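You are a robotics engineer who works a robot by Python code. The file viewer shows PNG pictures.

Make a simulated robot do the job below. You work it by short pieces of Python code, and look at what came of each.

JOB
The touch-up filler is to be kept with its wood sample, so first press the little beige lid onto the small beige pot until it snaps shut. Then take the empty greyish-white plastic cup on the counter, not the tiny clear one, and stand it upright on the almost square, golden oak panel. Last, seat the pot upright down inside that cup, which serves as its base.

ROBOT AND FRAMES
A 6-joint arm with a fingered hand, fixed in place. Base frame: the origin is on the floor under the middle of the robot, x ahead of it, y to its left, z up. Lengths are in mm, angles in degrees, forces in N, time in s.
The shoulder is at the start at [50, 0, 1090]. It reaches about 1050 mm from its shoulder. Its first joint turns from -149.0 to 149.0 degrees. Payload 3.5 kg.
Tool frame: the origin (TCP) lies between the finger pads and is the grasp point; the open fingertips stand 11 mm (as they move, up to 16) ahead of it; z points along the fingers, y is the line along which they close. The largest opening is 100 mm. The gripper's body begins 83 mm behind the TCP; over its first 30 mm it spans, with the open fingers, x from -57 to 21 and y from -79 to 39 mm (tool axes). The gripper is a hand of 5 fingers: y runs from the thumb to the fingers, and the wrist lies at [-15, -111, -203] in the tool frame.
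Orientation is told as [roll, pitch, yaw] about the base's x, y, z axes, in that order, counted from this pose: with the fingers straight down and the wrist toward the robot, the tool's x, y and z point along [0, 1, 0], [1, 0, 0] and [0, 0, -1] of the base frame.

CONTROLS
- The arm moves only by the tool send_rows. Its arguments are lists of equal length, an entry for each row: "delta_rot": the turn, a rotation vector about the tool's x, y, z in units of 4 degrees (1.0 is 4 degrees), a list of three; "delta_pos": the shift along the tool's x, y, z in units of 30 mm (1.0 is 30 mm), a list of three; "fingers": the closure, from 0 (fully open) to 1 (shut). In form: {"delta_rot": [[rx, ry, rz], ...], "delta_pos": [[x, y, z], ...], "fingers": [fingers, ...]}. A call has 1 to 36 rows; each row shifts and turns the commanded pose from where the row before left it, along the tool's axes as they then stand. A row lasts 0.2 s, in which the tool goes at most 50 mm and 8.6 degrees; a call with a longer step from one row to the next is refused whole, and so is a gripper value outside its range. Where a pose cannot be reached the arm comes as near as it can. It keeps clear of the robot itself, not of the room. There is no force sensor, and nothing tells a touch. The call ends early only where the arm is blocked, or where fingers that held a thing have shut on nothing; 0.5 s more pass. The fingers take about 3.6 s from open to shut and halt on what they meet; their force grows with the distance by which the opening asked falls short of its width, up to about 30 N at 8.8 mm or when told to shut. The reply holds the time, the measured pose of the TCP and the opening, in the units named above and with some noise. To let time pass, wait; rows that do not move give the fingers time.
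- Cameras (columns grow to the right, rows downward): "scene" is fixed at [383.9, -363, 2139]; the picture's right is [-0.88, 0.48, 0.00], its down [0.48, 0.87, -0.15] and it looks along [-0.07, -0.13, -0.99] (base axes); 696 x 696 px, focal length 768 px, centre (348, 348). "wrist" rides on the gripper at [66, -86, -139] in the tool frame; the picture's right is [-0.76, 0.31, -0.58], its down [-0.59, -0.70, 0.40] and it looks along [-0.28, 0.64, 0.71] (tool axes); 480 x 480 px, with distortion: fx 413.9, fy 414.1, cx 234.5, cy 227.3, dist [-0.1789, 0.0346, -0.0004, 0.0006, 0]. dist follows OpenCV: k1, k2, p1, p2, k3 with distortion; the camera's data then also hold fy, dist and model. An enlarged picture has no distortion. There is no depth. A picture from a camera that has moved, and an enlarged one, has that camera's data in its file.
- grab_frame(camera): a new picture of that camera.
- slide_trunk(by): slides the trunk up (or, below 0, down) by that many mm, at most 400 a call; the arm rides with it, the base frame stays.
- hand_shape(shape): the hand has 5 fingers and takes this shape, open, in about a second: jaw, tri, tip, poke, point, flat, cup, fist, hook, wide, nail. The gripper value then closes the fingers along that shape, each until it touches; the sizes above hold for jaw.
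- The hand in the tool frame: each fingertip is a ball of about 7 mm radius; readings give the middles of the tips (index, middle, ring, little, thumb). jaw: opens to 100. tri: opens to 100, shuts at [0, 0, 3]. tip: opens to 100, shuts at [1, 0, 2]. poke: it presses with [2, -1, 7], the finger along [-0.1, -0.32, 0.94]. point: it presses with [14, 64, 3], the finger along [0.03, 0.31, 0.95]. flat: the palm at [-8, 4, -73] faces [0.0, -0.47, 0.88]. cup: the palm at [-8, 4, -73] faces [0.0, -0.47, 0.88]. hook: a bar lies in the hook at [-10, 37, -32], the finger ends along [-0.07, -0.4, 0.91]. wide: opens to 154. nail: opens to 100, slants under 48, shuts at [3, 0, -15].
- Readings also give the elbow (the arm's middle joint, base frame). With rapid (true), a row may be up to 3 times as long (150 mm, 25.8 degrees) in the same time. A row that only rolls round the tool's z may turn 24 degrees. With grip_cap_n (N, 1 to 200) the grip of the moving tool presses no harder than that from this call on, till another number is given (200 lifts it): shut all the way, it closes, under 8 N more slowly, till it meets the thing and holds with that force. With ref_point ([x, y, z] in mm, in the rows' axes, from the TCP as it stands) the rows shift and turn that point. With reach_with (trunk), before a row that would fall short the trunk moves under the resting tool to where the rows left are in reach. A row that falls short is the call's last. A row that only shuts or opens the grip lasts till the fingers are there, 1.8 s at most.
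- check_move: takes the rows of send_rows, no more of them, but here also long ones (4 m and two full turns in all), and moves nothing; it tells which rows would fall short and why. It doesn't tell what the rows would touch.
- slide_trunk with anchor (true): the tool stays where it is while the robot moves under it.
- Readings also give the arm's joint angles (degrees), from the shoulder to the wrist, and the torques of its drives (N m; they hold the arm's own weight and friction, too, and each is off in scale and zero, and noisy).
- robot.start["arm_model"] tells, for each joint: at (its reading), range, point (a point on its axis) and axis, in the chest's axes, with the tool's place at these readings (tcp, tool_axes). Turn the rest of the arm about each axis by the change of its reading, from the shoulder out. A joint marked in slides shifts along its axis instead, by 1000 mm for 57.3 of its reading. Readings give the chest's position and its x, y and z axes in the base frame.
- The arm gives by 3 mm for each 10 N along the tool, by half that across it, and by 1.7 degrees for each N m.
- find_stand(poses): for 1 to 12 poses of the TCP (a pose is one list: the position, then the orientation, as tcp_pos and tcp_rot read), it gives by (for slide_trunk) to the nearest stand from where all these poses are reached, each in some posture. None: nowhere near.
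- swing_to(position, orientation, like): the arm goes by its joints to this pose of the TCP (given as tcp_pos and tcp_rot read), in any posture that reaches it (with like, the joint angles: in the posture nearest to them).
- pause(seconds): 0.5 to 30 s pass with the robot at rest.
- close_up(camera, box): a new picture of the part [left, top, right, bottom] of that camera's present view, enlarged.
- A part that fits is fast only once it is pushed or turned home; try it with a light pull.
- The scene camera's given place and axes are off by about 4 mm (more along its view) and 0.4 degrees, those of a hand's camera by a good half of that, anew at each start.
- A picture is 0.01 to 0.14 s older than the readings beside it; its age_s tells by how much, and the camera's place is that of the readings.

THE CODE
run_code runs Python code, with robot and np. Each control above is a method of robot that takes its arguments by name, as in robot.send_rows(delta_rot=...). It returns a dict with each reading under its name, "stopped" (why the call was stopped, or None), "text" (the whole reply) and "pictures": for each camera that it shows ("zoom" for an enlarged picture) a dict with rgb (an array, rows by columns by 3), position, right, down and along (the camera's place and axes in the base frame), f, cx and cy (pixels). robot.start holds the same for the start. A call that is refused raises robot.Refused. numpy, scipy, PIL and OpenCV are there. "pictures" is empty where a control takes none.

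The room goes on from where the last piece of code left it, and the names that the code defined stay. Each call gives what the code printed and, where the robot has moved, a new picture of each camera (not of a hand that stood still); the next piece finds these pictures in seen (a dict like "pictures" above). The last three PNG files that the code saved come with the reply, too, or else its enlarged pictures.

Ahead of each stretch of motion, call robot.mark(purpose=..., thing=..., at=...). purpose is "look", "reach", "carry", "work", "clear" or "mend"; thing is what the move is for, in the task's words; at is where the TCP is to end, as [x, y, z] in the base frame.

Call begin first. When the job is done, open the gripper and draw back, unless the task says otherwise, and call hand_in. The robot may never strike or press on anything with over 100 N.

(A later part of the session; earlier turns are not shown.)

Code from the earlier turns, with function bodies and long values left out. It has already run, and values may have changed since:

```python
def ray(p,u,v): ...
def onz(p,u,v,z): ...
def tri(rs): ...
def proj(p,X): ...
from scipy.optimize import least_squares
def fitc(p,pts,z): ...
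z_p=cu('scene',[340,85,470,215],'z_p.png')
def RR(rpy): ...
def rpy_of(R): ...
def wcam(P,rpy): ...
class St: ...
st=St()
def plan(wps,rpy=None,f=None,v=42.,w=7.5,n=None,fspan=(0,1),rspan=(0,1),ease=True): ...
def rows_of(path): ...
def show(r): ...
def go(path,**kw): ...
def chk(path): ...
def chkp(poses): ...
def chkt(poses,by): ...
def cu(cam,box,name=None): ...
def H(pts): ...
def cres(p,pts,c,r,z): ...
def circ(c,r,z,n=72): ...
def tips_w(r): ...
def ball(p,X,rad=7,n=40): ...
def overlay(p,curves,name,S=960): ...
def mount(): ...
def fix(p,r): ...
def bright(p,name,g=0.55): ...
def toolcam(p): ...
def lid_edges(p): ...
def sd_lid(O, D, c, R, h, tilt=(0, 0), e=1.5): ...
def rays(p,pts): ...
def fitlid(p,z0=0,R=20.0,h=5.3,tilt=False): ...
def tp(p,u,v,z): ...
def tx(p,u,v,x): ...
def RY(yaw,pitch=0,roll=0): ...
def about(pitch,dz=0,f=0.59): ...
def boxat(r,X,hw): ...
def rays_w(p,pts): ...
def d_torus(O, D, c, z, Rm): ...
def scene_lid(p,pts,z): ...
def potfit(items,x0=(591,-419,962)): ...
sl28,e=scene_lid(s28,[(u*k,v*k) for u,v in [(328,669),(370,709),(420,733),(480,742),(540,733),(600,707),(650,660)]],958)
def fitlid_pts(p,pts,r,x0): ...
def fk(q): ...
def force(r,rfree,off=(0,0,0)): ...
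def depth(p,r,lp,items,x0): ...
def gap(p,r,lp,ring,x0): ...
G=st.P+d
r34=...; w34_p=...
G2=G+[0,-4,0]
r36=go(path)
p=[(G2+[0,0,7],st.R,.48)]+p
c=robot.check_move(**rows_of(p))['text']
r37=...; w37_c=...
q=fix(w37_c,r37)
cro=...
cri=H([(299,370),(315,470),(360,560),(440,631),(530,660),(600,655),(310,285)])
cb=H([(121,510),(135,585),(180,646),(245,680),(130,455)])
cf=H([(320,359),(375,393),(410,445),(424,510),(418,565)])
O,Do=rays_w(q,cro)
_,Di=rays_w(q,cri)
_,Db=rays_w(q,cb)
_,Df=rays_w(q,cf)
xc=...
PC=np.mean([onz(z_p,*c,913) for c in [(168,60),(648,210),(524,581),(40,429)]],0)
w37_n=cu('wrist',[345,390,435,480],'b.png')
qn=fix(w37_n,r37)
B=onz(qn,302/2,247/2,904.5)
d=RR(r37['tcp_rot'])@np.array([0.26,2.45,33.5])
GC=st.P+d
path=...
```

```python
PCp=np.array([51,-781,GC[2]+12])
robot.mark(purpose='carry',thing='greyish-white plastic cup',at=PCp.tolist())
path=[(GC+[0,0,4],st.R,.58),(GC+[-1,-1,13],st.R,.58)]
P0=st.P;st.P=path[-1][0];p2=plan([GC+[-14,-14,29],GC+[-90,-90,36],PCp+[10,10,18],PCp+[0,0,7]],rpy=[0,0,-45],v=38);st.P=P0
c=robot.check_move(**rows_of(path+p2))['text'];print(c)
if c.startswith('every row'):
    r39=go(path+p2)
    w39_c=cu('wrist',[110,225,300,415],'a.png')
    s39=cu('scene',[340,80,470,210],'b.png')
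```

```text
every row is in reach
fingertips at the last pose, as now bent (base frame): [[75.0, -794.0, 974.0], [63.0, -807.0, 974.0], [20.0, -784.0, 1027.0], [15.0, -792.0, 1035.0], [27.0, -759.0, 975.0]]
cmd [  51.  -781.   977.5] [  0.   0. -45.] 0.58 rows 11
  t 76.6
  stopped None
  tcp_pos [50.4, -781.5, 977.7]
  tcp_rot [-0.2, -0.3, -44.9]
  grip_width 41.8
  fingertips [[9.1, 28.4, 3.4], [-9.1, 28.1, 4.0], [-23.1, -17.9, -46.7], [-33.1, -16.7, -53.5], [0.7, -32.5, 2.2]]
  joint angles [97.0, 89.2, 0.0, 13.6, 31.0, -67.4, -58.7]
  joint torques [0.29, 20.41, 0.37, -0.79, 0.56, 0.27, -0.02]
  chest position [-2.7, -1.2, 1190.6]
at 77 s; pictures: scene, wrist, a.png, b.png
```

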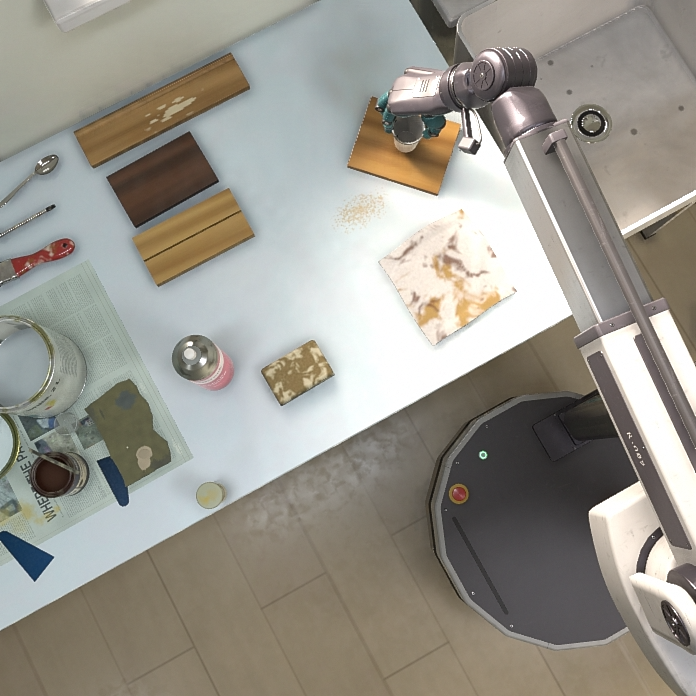

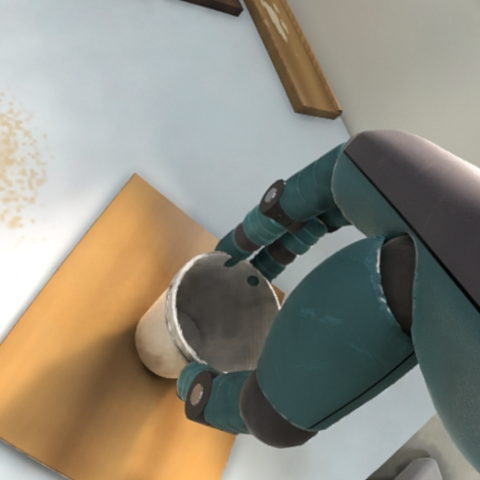

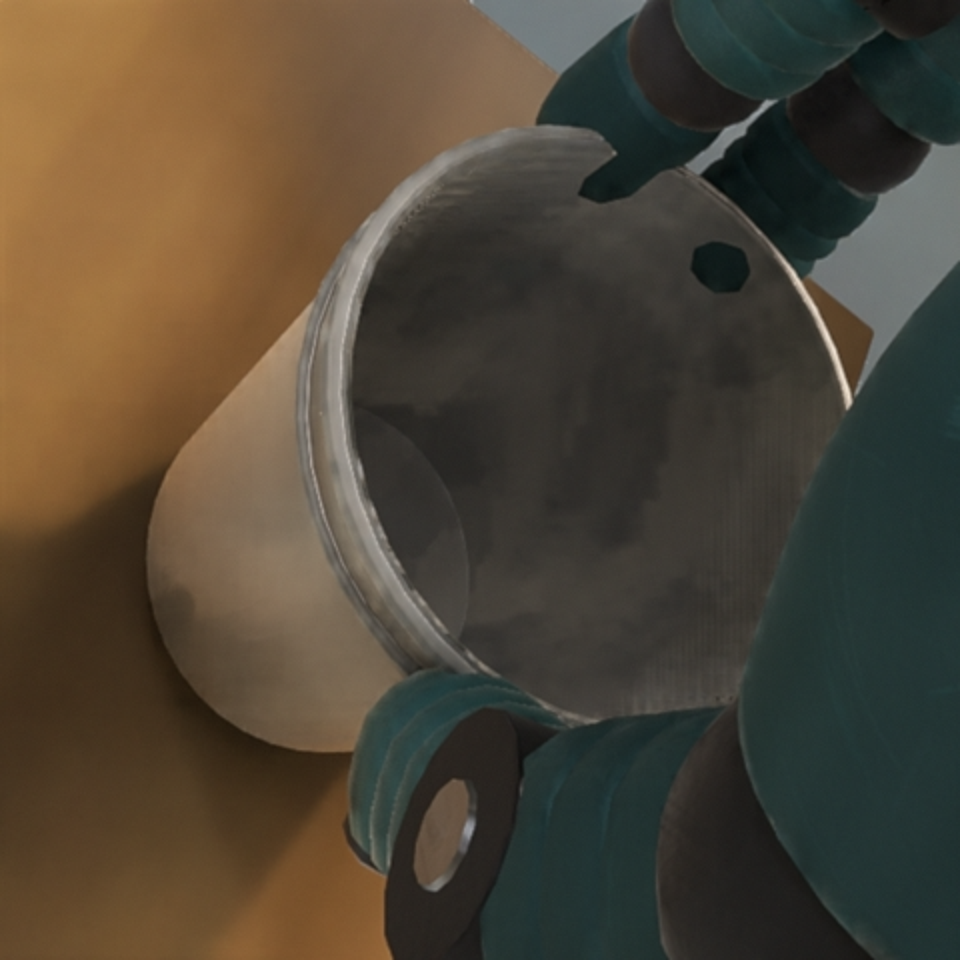

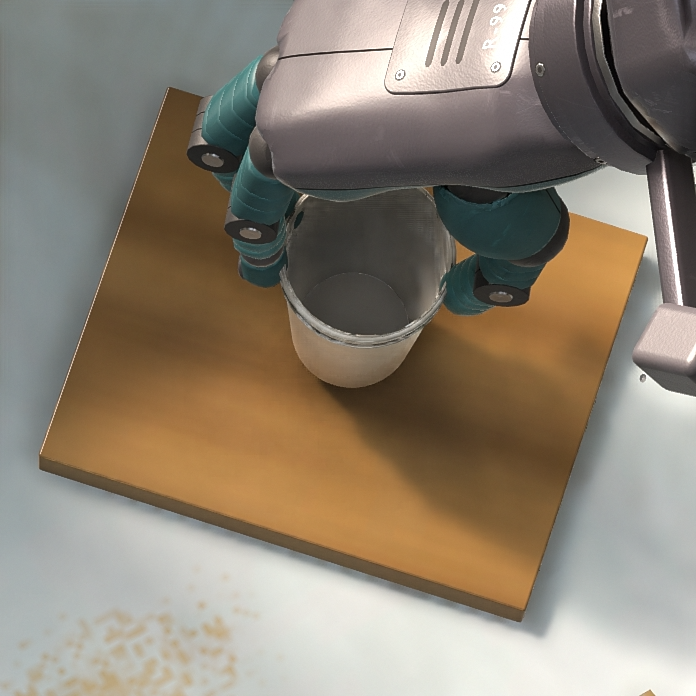

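```python
r40=go([(PCp+[0,0,z],st.R,.58) for z in (3.5,1,-.5)])
F=force(r40,[r39],(0,0,-55))
w40_c=cu('wrist',[110,225,300,415],'a.png')
robot.mark(purpose='clear',thing='greyish-white plastic cup',at=(PCp+[0,0,30]).tolist())
r41=go([(st.P,st.R,.34)])
w41_c=cu('wrist',[110,225,300,415],'b.png')
s41=cu('scene',[370,95,440,165],'c.png')
```

```text
cmd [  51. -781.  970.] [  0.   0. -45.] 0.58 rows 3
  t 77.5
  stopped None
  tcp_pos [51.1, -782.1, 970.6]
  tcp_rot [-0.2, -0.3, -44.9]
  grip_width 40.4
  fingertips [[8.3, 26.7, 4.3], [-8.8, 26.2, 4.2], [-23.1, -16.4, -44.2], [-33.3, -16.5, -51.0], [0.1, -34.0, 2.8]]
  joint angles [97.0, 88.7, 0.0, 13.6, 31.1, -66.9, -59.0]
  joint torques [0.38, 20.34, 0.42, -1.56, 0.53, 0.32, 0.02]
  chest position [-2.7, -1.2, 1190.6]
force on hand [ 0.13 -0.07 -0.13] res [ 0.01  0.15 -0.05  0.47  0.01 -0.05 -0.04]
cmd [  51. -781.  970.] [  0.   0. -45.] 0.34 rows 1
  t 79.1
  stopped None
  tcp_pos [51.0, -782.0, 970.6]
  tcp_rot [-0.2, -0.3, -44.9]
  grip_width 66.6
  fingertips [[9.7, 40.1, 4.4], [-9.4, 39.6, 3.6], [-22.9, -16.3, -41.1], [-33.1, -16.3, -48.5], [-0.8, -42.0, 2.6]]
  joint angles [97.0, 88.7, 0.0, 13.6, 31.1, -66.9, -59.0]
  joint torques [0.06, 20.24, 0.17, -1.1, 0.61, 0.38, 0.07]
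  chest position [-2.7, -1.2, 1190.5]
at 79 s; pictures: scene, wrist, a.png, b.png, c.png
```

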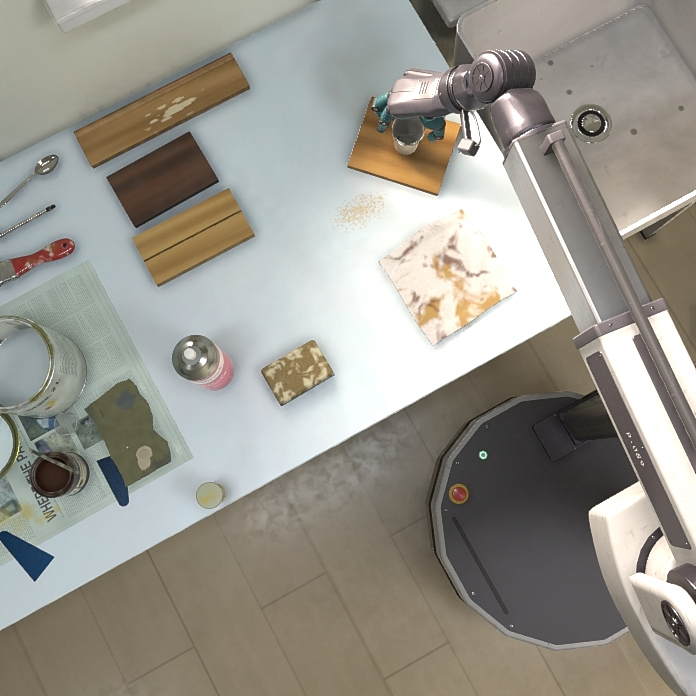

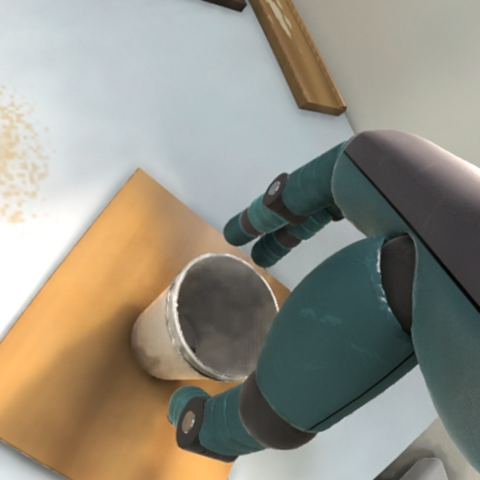

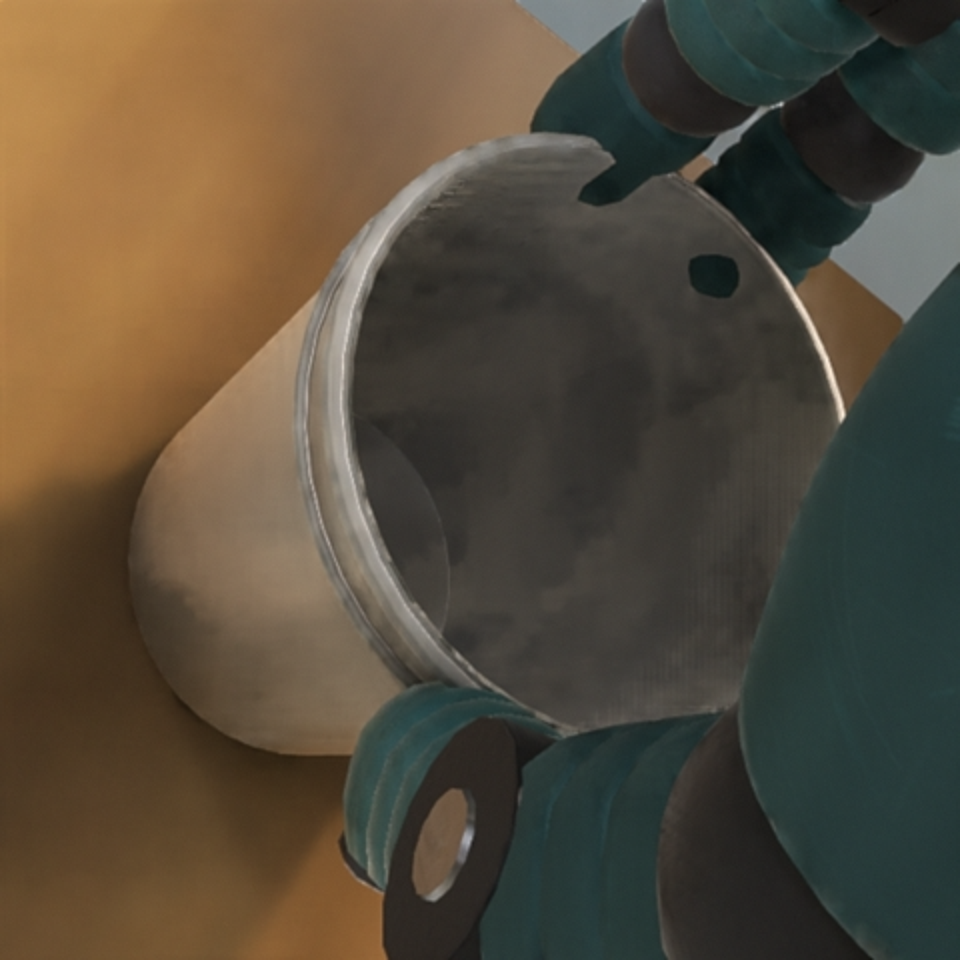

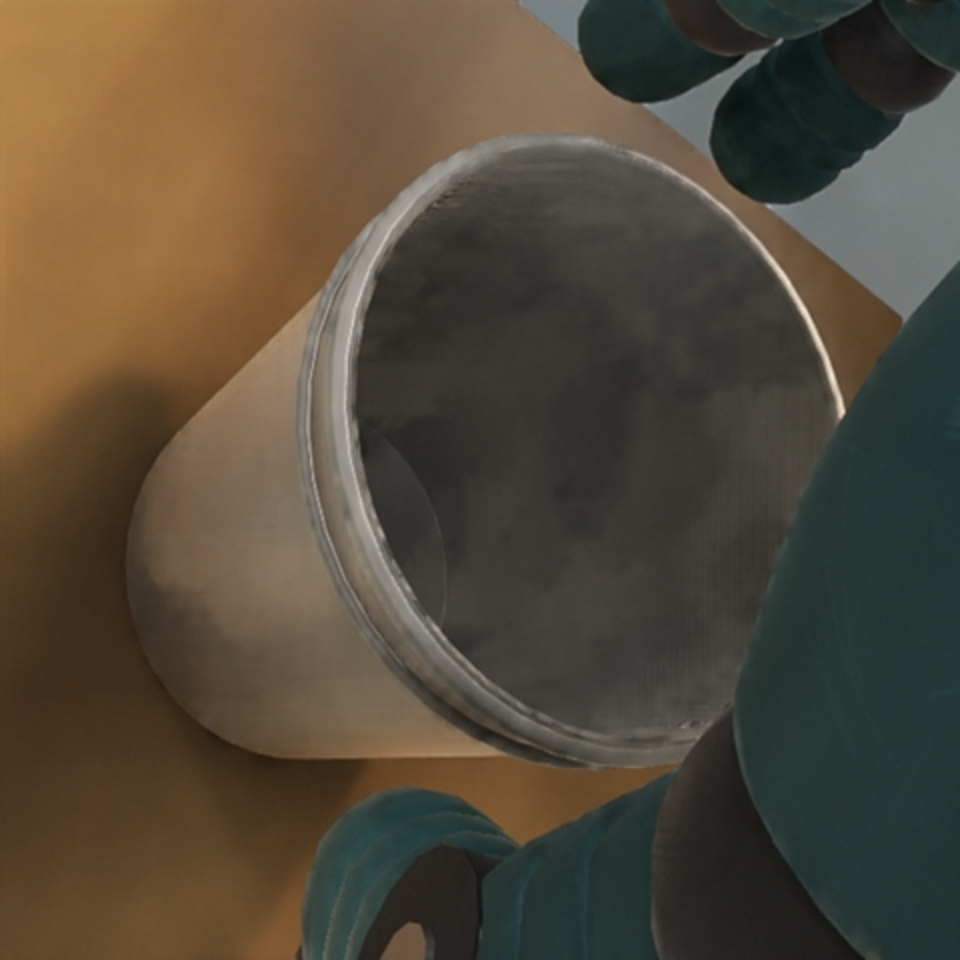

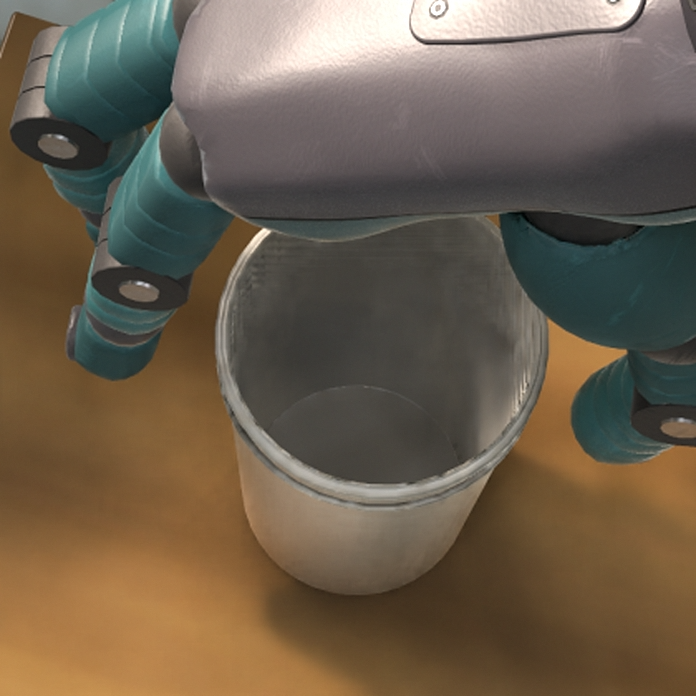

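```python
def cupfit(p,r,ro=(),ri=(),b=(),fl=(),x0=None):
    q=fix(p,r);S={k:rays_w(q,H(v)) for k,v in dict(ro=ro,ri=ri,b=b,fl=fl).items() if len(v)}
    def f(x):
        out=[]
        for k,(O,D) in S.items():
            if k=='ro': out+=list(d_torus(O,D,x[:2],x[2],25.64)-1.4)
            if k=='ri': out+=list(d_torus(O,D,x[:2],x[2],25.64)+1.4)
            if k=='b': out+=list(d_torus(O,D,x[:2],x[2]-58.46+.7,18.15)-.7)
            if k=='fl': out+=list(d_torus(O,D,x[:2],x[2]-57.16,17.85))
        return np.array(out)
    o=least_squares(f,x0 if x0 is not None else [49,-780,975]);t=RR(r['tcp_rot']).T@(o.x-r['tcp_pos']);print('cup',o.x,'tool',t,np.std(o.fun).round(2));return o.x,t
cw41,ct41=cupfit(w41_c,r41,ro=[(550,132),(630,147),(705,190),(770,255),(820,340),(842,405),(470,148),(400,200),(316,430),(335,540),(385,630),(460,705),(560,755),(630,766)],ri=[(357,390),(372,495),(415,595),(490,682),(570,725),(640,736),(372,290)],b=[(126,570),(145,650),(200,725),(270,757),(145,480)],fl=[(385,437),(425,495),(445,580)])
robot.mark(purpose='reach',thing='small beige pot',at=[595,-420,965])
P0=st.P;path=[(P0+[0,0,8],st.R,.34),(P0+[2,2,22],st.R,.34)]
st.P=path[-1][0];p2=plan([P0+[25,25,36],[228,-596,1010],[400,-458,1008],G2+[-22,-2,33],G2+[0,0,17]],rpy=[0,0,0],f=0.47,v=47,rspan=(0.05,.85));st.P=P0
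Rz=RR([0,0,0]);path=path+p2+[(G2+[0,0,7],Rz,.48),(G2+[0,0,2],Rz,.5),(G2+[0,0,0.2],Rz,.52)]
c=robot.check_move(**rows_of(path))['text'];print(c)
if c.startswith('every row'):
    r42=go(path)
    w42_p=cu('wrist',[115,240,285,410],'a.png')
    s42=cu('scene',[370,95,440,165],'b.png')
```

```text
cup [  47.32 -780.55  974.66] tool [-1.59 -3.61 -4.07] 0.25
every row is in reach
fingertips at the last pose, as now bent (base frame): [[635.0, -411.0, 961.0], [635.0, -429.0, 961.0], [578.0, -443.0, 1006.0], [579.0, -453.0, 1014.0], [553.0, -421.0, 962.0]]
cmd [ 595.64 -419.4   965.75] [0. 0. 0.] 0.52 rows 22
  t 84.7
  stopped None
  tcp_pos [594.2, -420.0, 965.6]
  tcp_rot [-0.2, 0.2, 0.0]
  grip_width 48.8
  fingertips [[8.7, 30.9, 3.6], [-9.5, 31.6, 4.5], [-24.4, -17.1, -41.9], [-33.1, -16.3, -48.5], [-0.2, -32.2, 3.0]]
  joint angles [45.0, 87.9, 0.0, 7.8, 28.3, -62.9, -52.4]
  joint torques [0.29, 17.3, 0.2, -1.53, 0.52, 0.46, 0.08]
  chest position [-0.6, 0.4, 1190.0]
at 85 s; pictures: scene, wrist, a.png, b.png
```

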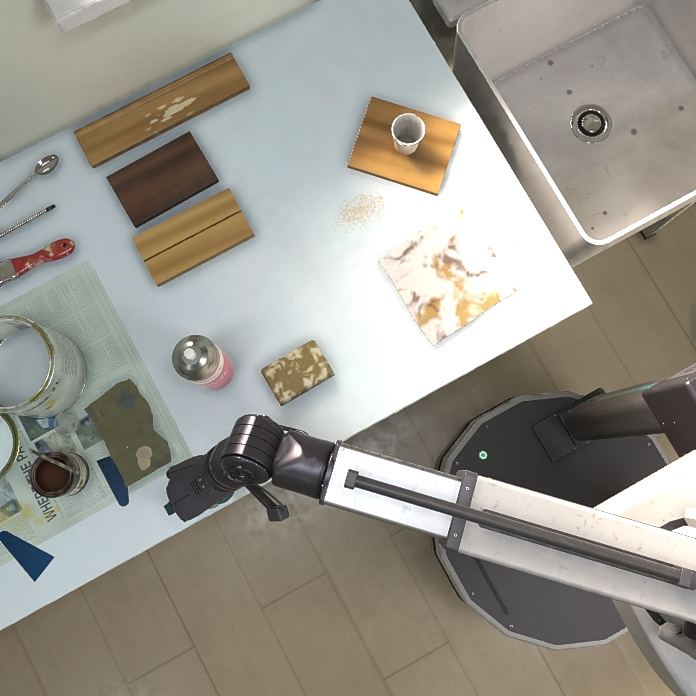

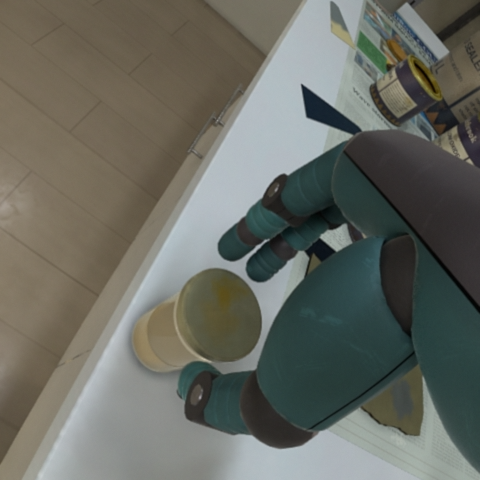

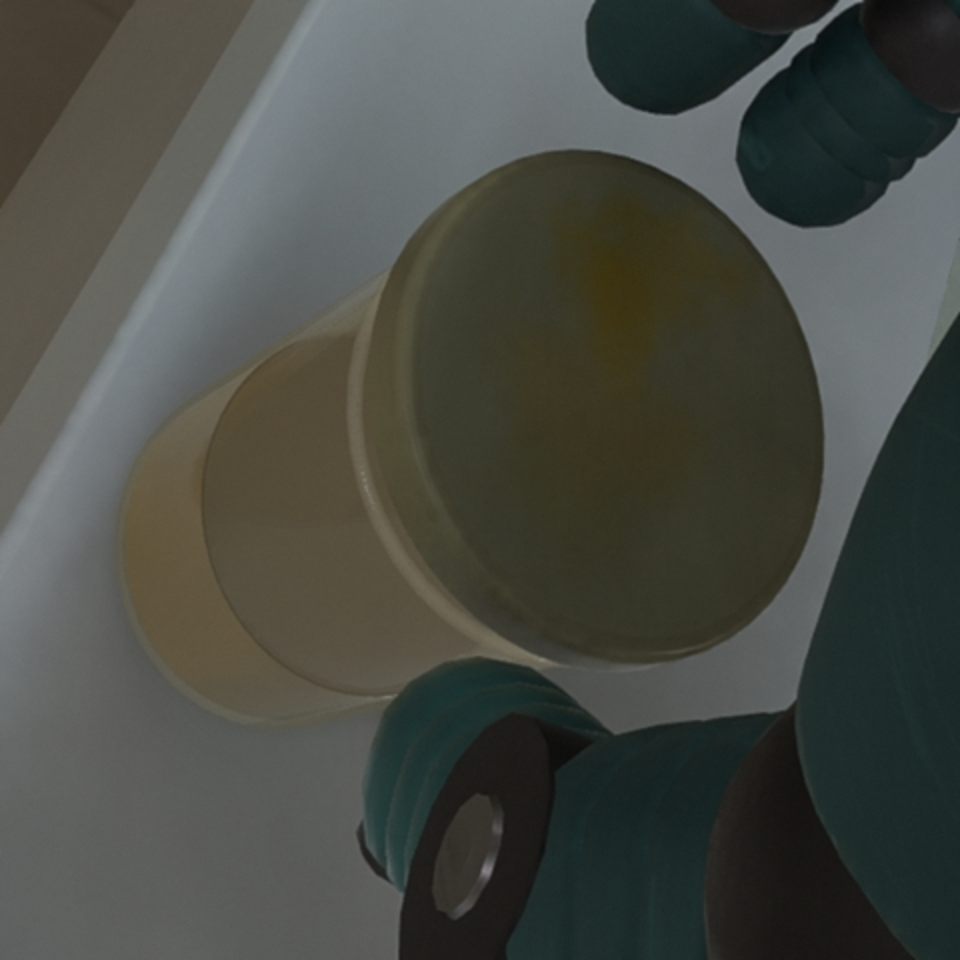

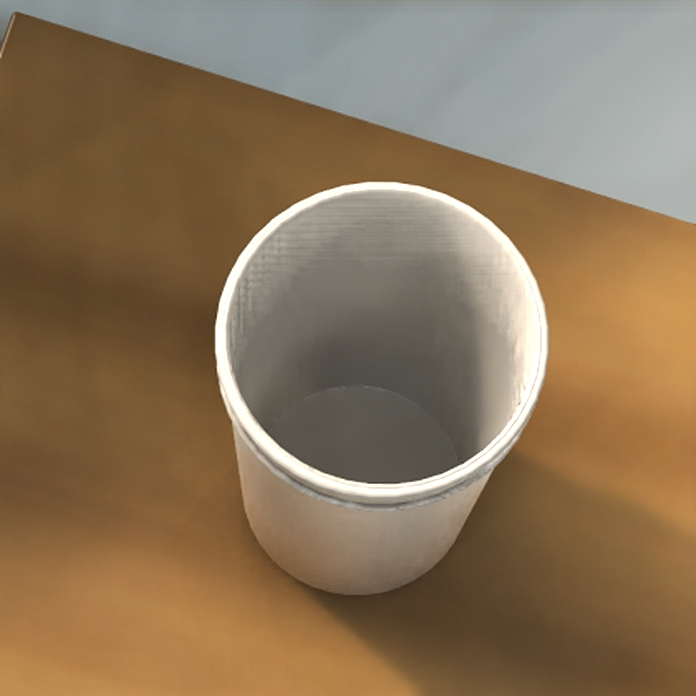

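```python
x42=fitlid_pts(w42_p,[(580,149),(650,163),(720,208),(780,285),(815,370),(824,440),(805,540),(745,618),(680,655),(590,668),(500,645),(430,585),(383,500),(363,400),(385,275),(430,212),(495,168)],r42,[0,-1,3])
d=RR(r42['tcp_rot'])@(x42-[-1.2,-1.5,3.4]);print(d);d=np.clip(d,-1.5,1.5)
G3=st.P+d
r43=go([(G3,st.R,.56)]+[(G3,st.R,.69)]*5,grip_cap_n=4)
w43_p=cu('wrist',[115,240,285,410],'a.png')
```

```text
lid in tool [-0.33 -2.68  3.42] 0.39
[-1.18  0.87 -0.02]
cmd [ 594.46 -418.54  965.74] [0. 0. 0.] 0.69 rows 6
  t 86.9
  stopped None
  tcp_pos [593.8, -420.6, 964.8]
  tcp_rot [-0.2, 0.2, 0.0]
  grip_width 34.5
  fingertips [[9.2, 23.4, 4.4], [-9.2, 23.5, 2.6], [-23.3, -19.4, -48.9], [-32.5, -16.5, -57.7], [1.2, -26.1, 3.1]]
  joint angles [45.0, 87.9, 0.0, 7.7, 28.2, -63.0, -52.4]
  joint torques [0.32, 16.95, 0.5, -1.37, 0.41, 0.35, 0.05]
  chest position [-0.7, 0.5, 1190.1]
at 87 s; pictures: scene, wrist, a.png
```

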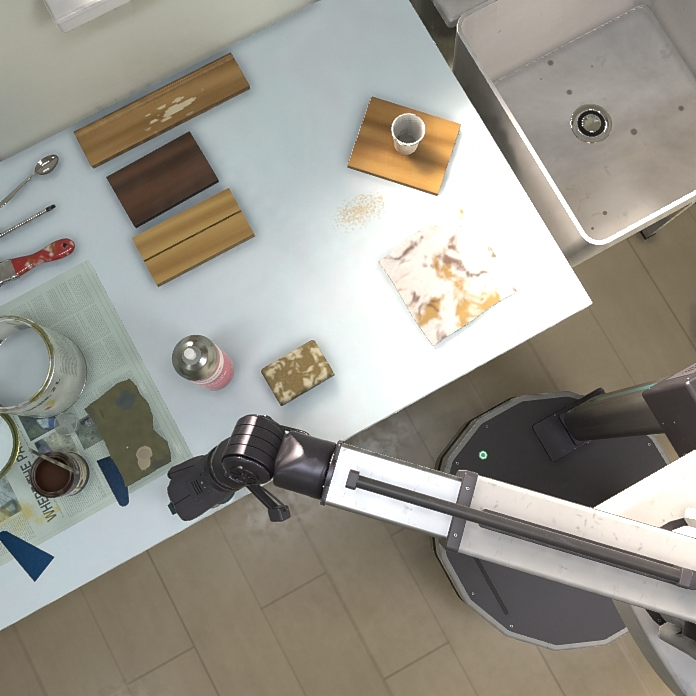

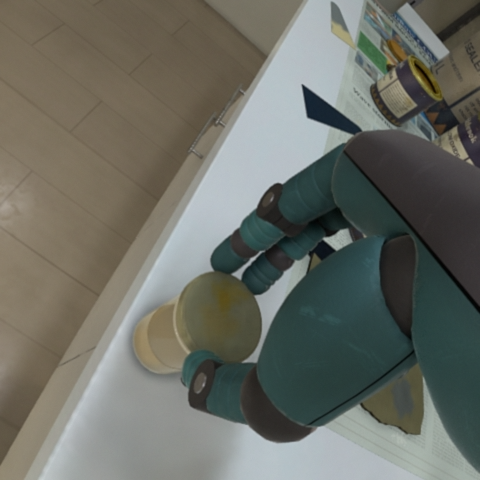

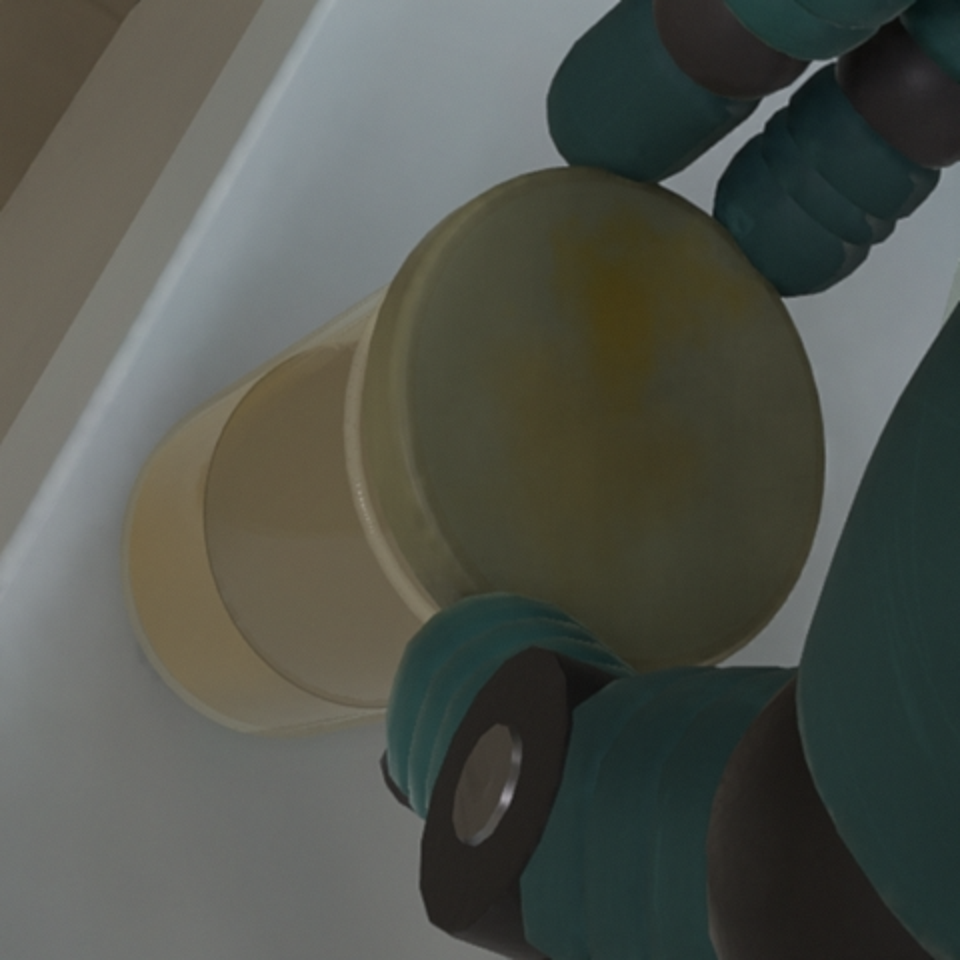

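```python
robot.mark(purpose='carry',thing='small beige pot',at=[49.5,-781,984])
path=[(G3+np.array(d,float),st.R,.69) for d in ([0,0,3],[-3,-3,8],[-13,-9,13],[-31,-16,17],[-52,-21,20],[-66,-24,22])]
r44=go(path)
w44_p=cu('wrist',[115,240,285,410],'a.png')
CX=np.array([49.4,-780.6,1047.])
p2=plan([[400,-468,1010],[228,-600,1030],[100,-730,1048],CX],rpy=[0,0,-45],v=36,rspan=(0.12,.95))
chk(p2)
```

```text
cmd [ 528.46 -442.54  987.74] [0. 0. 0.] 0.69 rows 6
  t 88.3
  stopped stopped in row 6: the held thing left the tool; the commanded pose is now the measured one
  tcp_pos [541.9, -439.9, 985.7]
  tcp_rot [-0.2, -0.1, -0.1]
  grip_width 28.8
  fingertips [[9.2, 23.4, 4.4], [-8.7, 23.0, 4.6], [-24.1, -18.7, -41.6], [-31.9, -16.9, -51.4], [0.6, -23.0, 3.6]]
  joint angles [50.0, 89.7, 0.0, 6.5, 29.9, -66.9, -56.3]
  joint torques [-0.46, 16.8, 0.15, -0.4, 0.46, 0.3, 0.14]
  chest position [-1.0, 0.3, 1190.0]
t: 88.3
tcp_pos: [541.9, -439.9, 985.7]
tcp_rot: [-0.2, -0.1, -0.1]
grip_width: 28.8
shape: tri
fingertips: [[9.2, 23.4, 4.4], [-8.7, 23.0, 4.6], [-24.1, -18.7, -41.6], [-31.9, -16.9, -51.4], [0.6, -23.0, 3.6]]
joint angles: [50.0, 89.7, 0.0, 6.5, 29.9, -66.9, -56.3]
joint torques: [-0.46, 16.8, 0.15, -0.4, 0.46, 0.3, 0.14]
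elbow: [369.1, -376.6, 1187.7]
joints allow a turn about the tool's z of: [170.0, -80.0]
trunk travel left (down, up): [-686.0, 24.0]
chest position: [-1.0, 0.3, 1190.0]
chest axes: [[1.0, 0.0001, 0.0012], [-0.0001, 1.0, 0.0004], [-0.0012, -0.0004, 1.0]]
stopped in row 6: the held thing left the tool; the commanded pose is now the measured one
19 every row is in reach
fingertips at the last pose, as now bent (base frame): [[86.0, -788.0, 1041.0], [73.0, -800.0, 1042.0], [33.0, -782.0, 1087.0], [28.0, -788.0, 1096.0], [47.0, -761.0, 1042.0]]
at 88 s; pictures: scene, wrist, a.png
```

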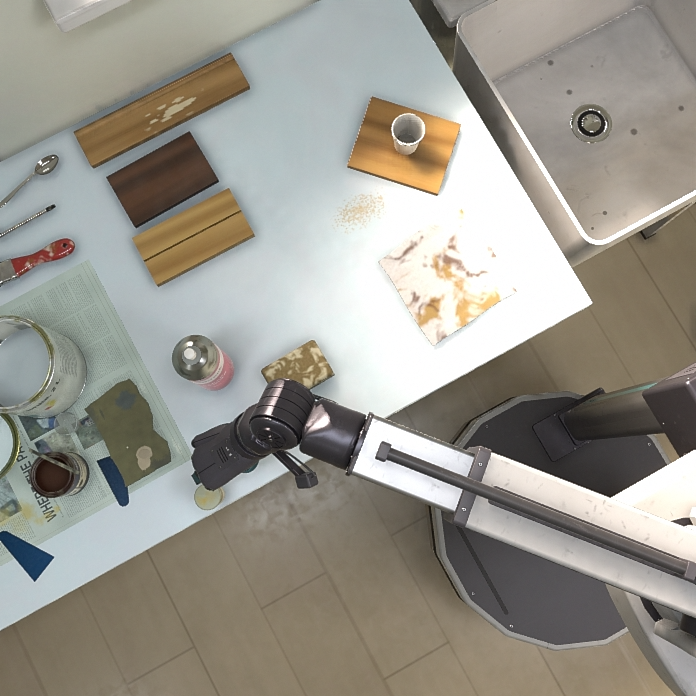

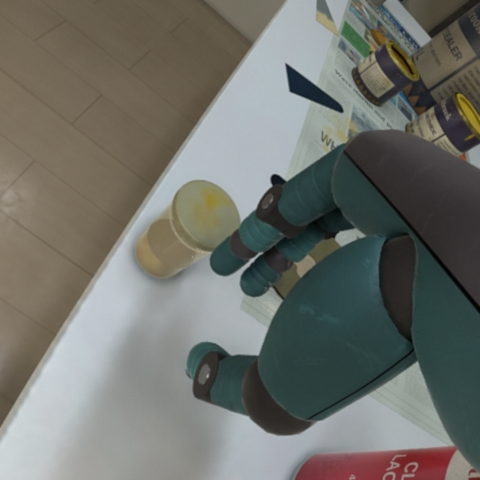

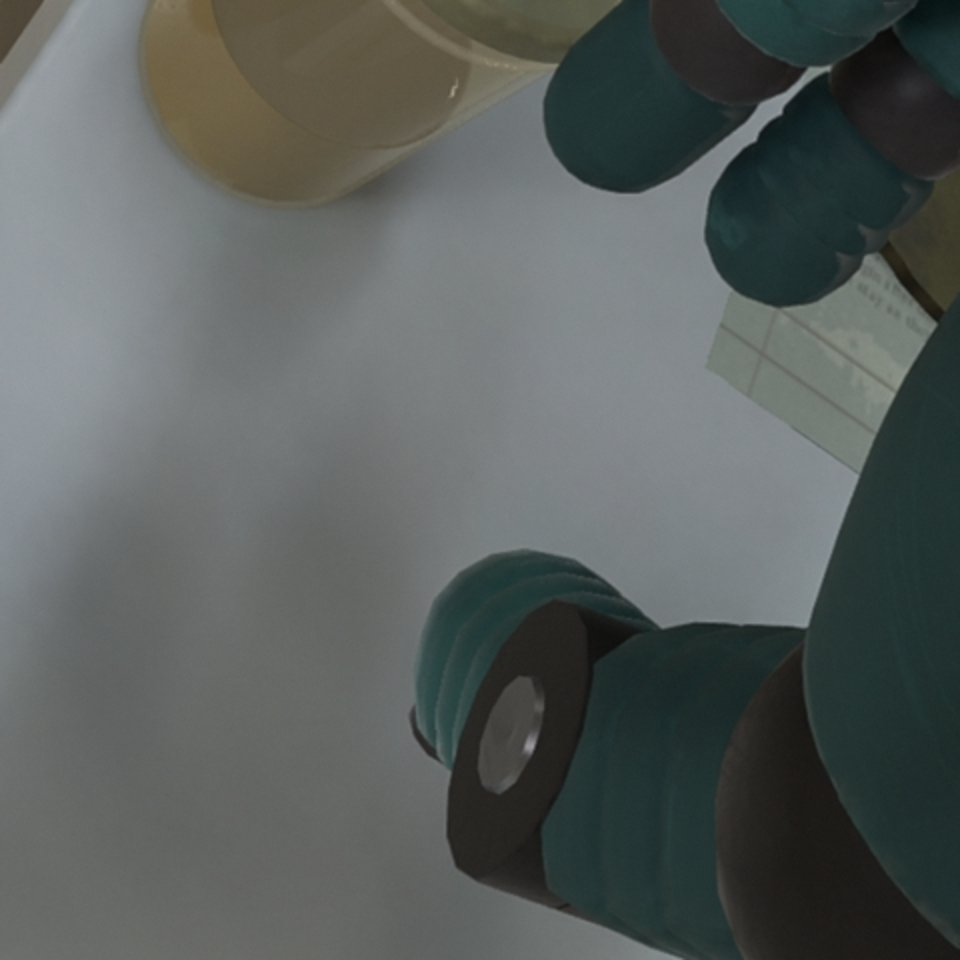

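```python
st.P=np.array(r44['tcp_pos']);st.R=RR(r44['tcp_rot']);st.f=0.69
s44=cu('scene',[180,462,240,522]);overlay(s44,[circ(sl28+[0,-4],20.12,958),circ(sl28+[0,-4],16.7,902)],'a.png')
w44_p=cu('wrist',[120,160,260,300],'b.png')
print(w44_p['position'],fix(w44_p,r44)['position'])
x34=fitlid_pts(w34_p,[(595,162),(680,181),(790,290),(825,375),(836,460),(822,555),(775,625),(725,657),(520,175),(450,220),(402,283),(377,410),(395,505),(440,585)],r34,[0,-1,3])
x43=fitlid_pts(w43_p,[(580,166),(670,187),(778,295),(813,375),(825,460),(812,555),(770,625),(715,664),(505,181),(435,225),(385,292),(360,420),(378,515),(425,595)],r43,[0,-1,3])
```

```text
[ 456.2 -374.2 1123.6] [ 456.57 -373.97 1124.32]
lid in tool [-1.74 -3.18  2.96] 0.33
lid in tool [-0.71 -4.51  2.68] 0.35
at 88 s; pictures: a.png, b.png
```

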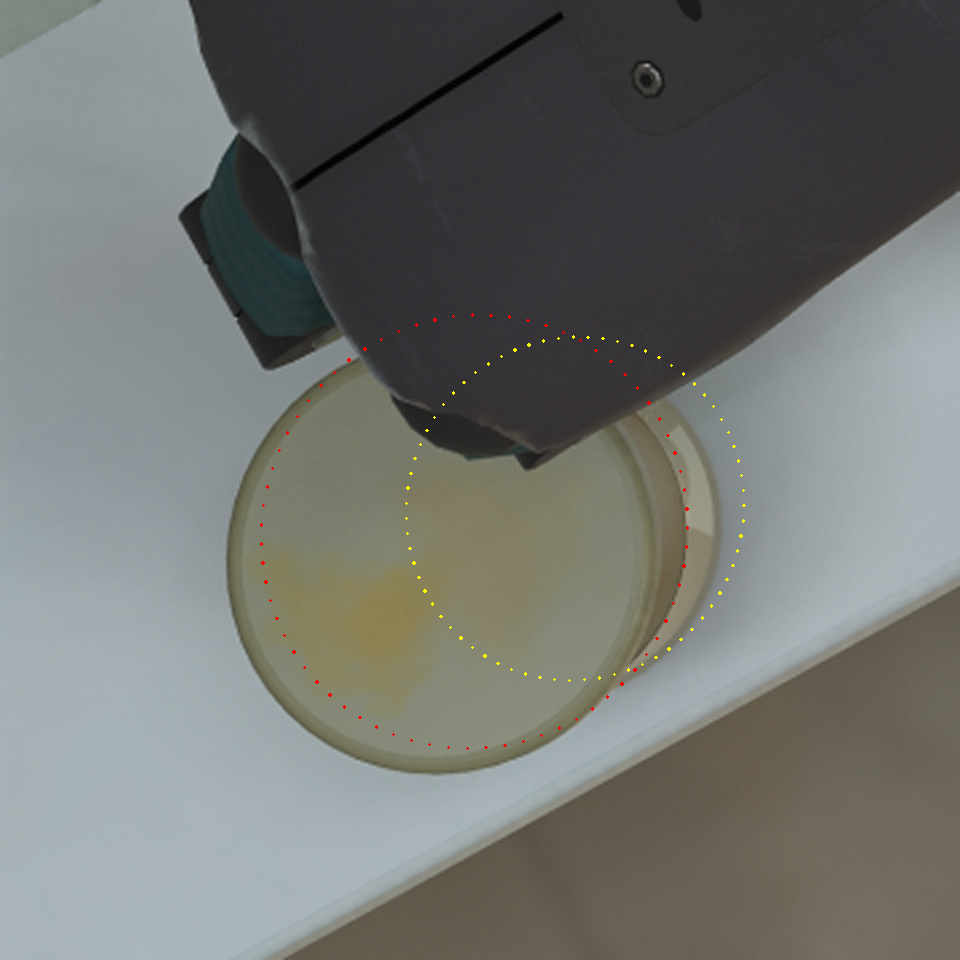

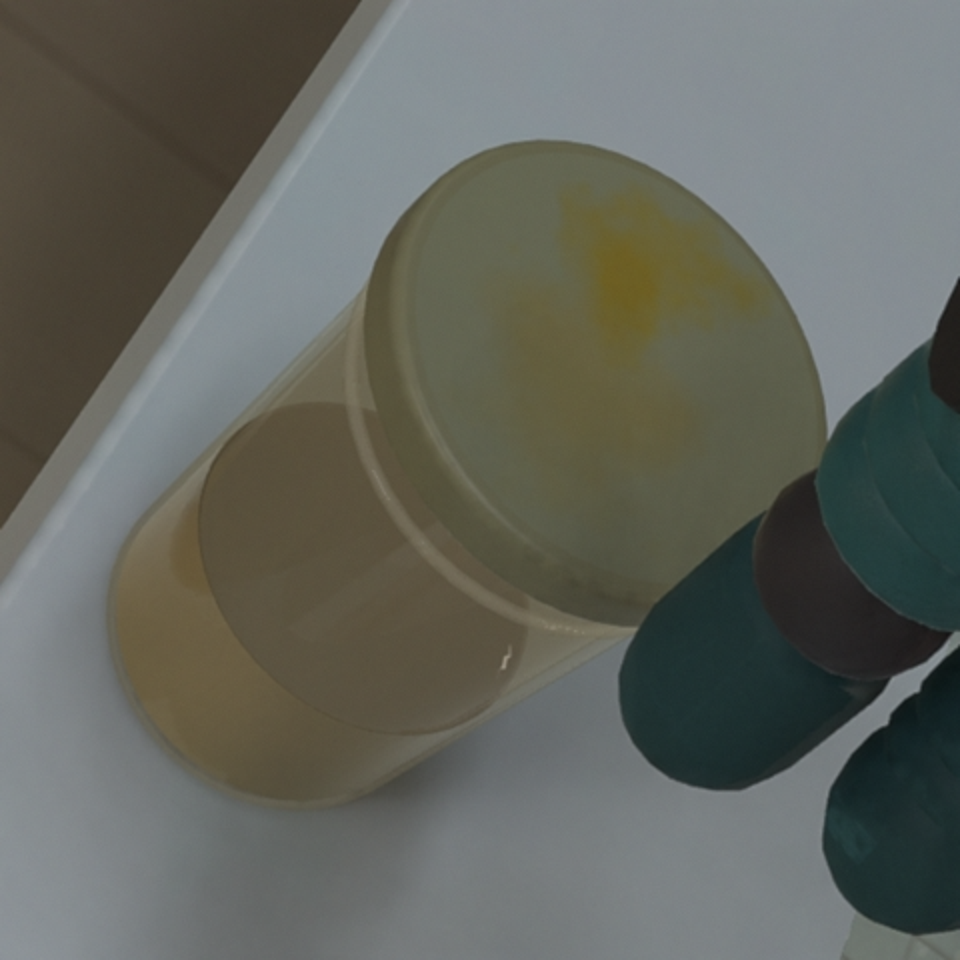

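```python
x44=fitlid_pts(w44_p,[(545,139),(620,154),(700,199),(770,272),(812,355),(826,425),(470,157),(405,213),(363,325),(380,420),(430,513),(500,578),(570,613),(630,627)],r44,[18,54,24])
G4=st.P+st.R@(x44-[-1.2,-2.3,-1.9]);print(G4,'by scene',G3+[3.3+.8,0,-5.3])
G4=0.5*(G4+G3+[4.1,0,-5.3])
robot.mark(purpose='mend',thing='small beige pot',at=G4.round(1).tolist())
Rz=RR([0,0,0]);P0=st.P
path=[(P0+[8,3,1],Rz,.62),(P0+[26,10,1],Rz,.56),(P0+[44,17,0],Rz,.50),(G4+[-2,-.7,22],Rz,.49),(G4+[0,0,15],Rz,.49),(G4+[0,0,7],Rz,.49),(G4+[0,0,2],Rz,.50),(G4,Rz,.52)]
r45=go(path,grip_cap_n=3)
w45_p=cu('wrist',[120,235,290,405],'a.png')
```

```text
lid in tool [18.25 54.28 24.01] 0.12
[ 598.56 -420.64  959.82] by scene [ 598.56 -418.54  960.44]
cmd [ 598.56 -419.59  960.13] [0. 0. 0.] 0.52 rows 8
  t 90.4
  stopped None
  tcp_pos [598.2, -419.7, 960.0]
  tcp_rot [-0.2, 0.0, 0.0]
  grip_width 49.0
  fingertips [[9.4, 31.4, 4.6], [-8.8, 29.7, 4.0], [-24.2, -16.6, -40.8], [-33.6, -15.4, -48.4], [0.1, -30.2, 3.3]]
  joint angles [44.7, 87.4, 0.0, 7.9, 28.3, -62.3, -52.4]
  joint torques [-0.42, 18.04, 0.3, -2.23, 0.49, 0.43, 0.02]
  chest position [-0.6, 0.4, 1190.0]
at 90 s; pictures: scene, wrist, a.png
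```

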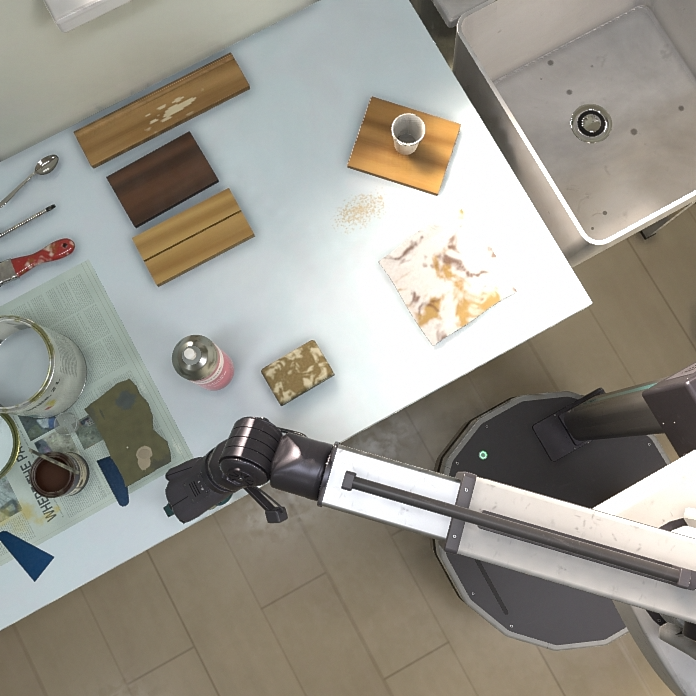

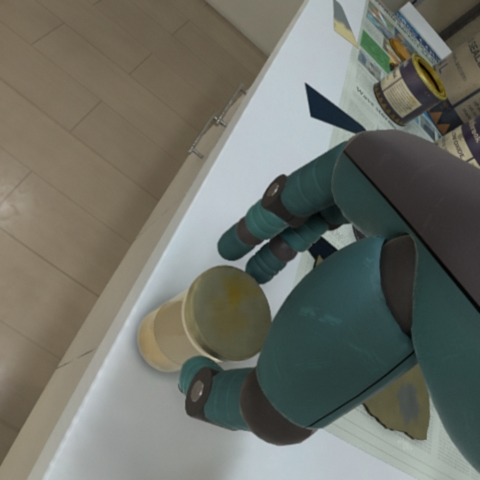

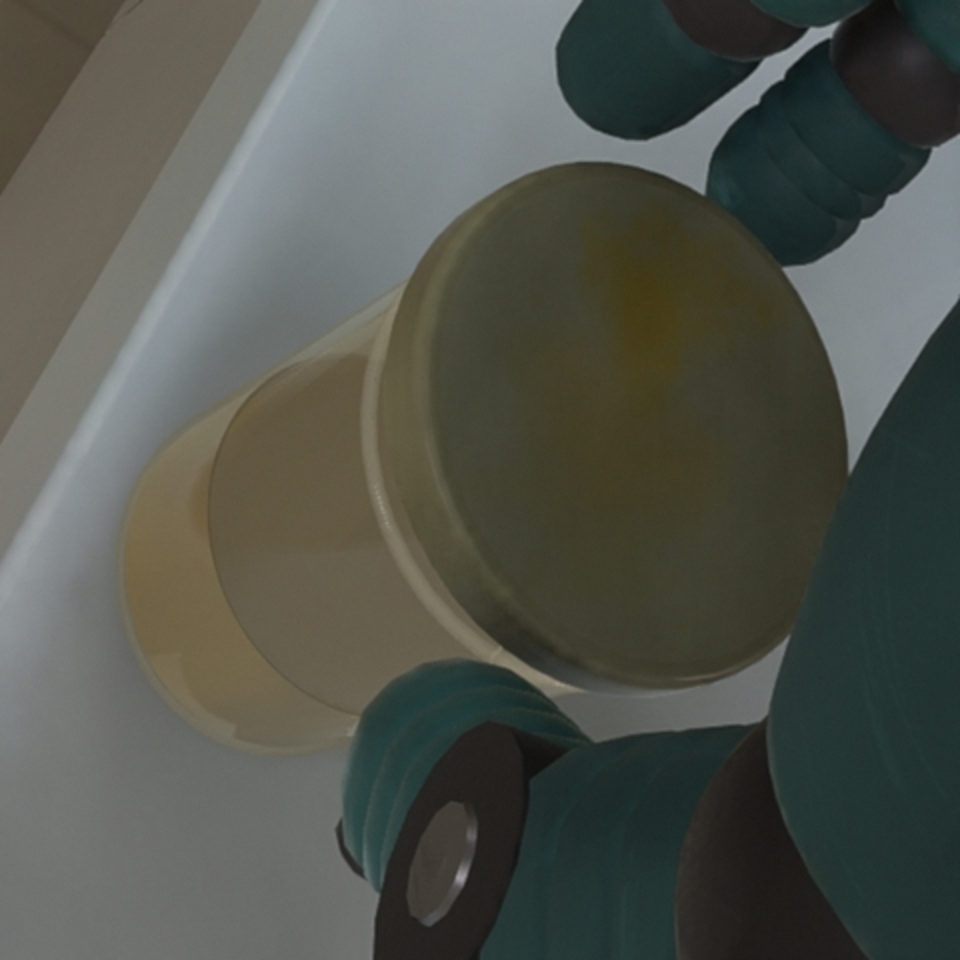

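```python
x45=fitlid_pts(w45_p,[(595,161),(665,175),(735,218),(795,290),(835,385),(848,470),(785,640),(720,680),(630,697),(530,672),(450,605),(398,515),(378,415),(402,288),(445,225),(510,181)],r45,[0,-1,-2])
d=RR(r45['tcp_rot'])@(x45-[-1.0,-2.6,-1.9]);d[2]=0;d=np.clip(d,-1.2,1.2);print(d)
G5=st.P+d
r46=go([(G5,st.R,.56)]+[(G5,st.R,.68)]*5,grip_cap_n=3)
w46_p=cu('wrist',[120,235,290,405],'a.png')
robot.mark(purpose='carry',thing='small beige pot',at=[49.5,-781,984])
r47=go([(G5+np.array(d,float),st.R,.68) for d in ([0,0,1.5],[0,-.5,3],[-2,-2.5,4.5],[-6,-6,5.5],[-10,-9,6])])
w47_p=cu('wrist',[120,235,290,405],'b.png')
```

```text
lid in tool [-1.11 -3.14 -2.51] 0.22
[-0.54 -0.1   0.  ]
cmd [ 598.03 -419.69  960.13] [0. 0. 0.] 0.68 rows 6
  t 92.8
  stopped None
  tcp_pos [597.8, -419.6, 960.1]
  tcp_rot [-0.2, 0.0, 0.0]
  grip_width 37.5
  fingertips [[8.8, 23.3, 4.7], [-8.9, 23.7, 4.3], [-22.8, -17.7, -47.6], [-32.3, -17.2, -55.0], [0.3, -28.2, 2.5]]
  joint angles [44.7, 87.4, 0.0, 7.9, 28.3, -62.4, -52.4]
  joint torques [-0.31, 17.5, 0.38, -2.33, 0.47, 0.44, 0.05]
  chest position [-0.6, 0.4, 1190.0]
cmd [ 588.03 -428.69  966.13] [0. 0. 0.] 0.68 rows 5
  t 94.1
  stopped None
  tcp_pos [587.5, -429.6, 965.1]
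  tcp_rot [-0.1, 0.0, 0.0]
  grip_width 37.1
  fingertips [[7.9, 23.2, 3.6], [-8.9, 23.7, 4.3], [-22.8, -17.7, -47.6], [-32.6, -17.4, -56.1], [0.3, -28.2, 2.5]]
  joint angles [46.0, 87.9, 0.0, 7.8, 28.7, -63.4, -53.4]
  joint torques [-0.05, 17.6, 0.04, -1.61, 0.46, 0.49, 0.02]
  chest position [-0.7, 0.4, 1190.0]
at 94 s; pictures: scene, wrist, a.png, b.png
```

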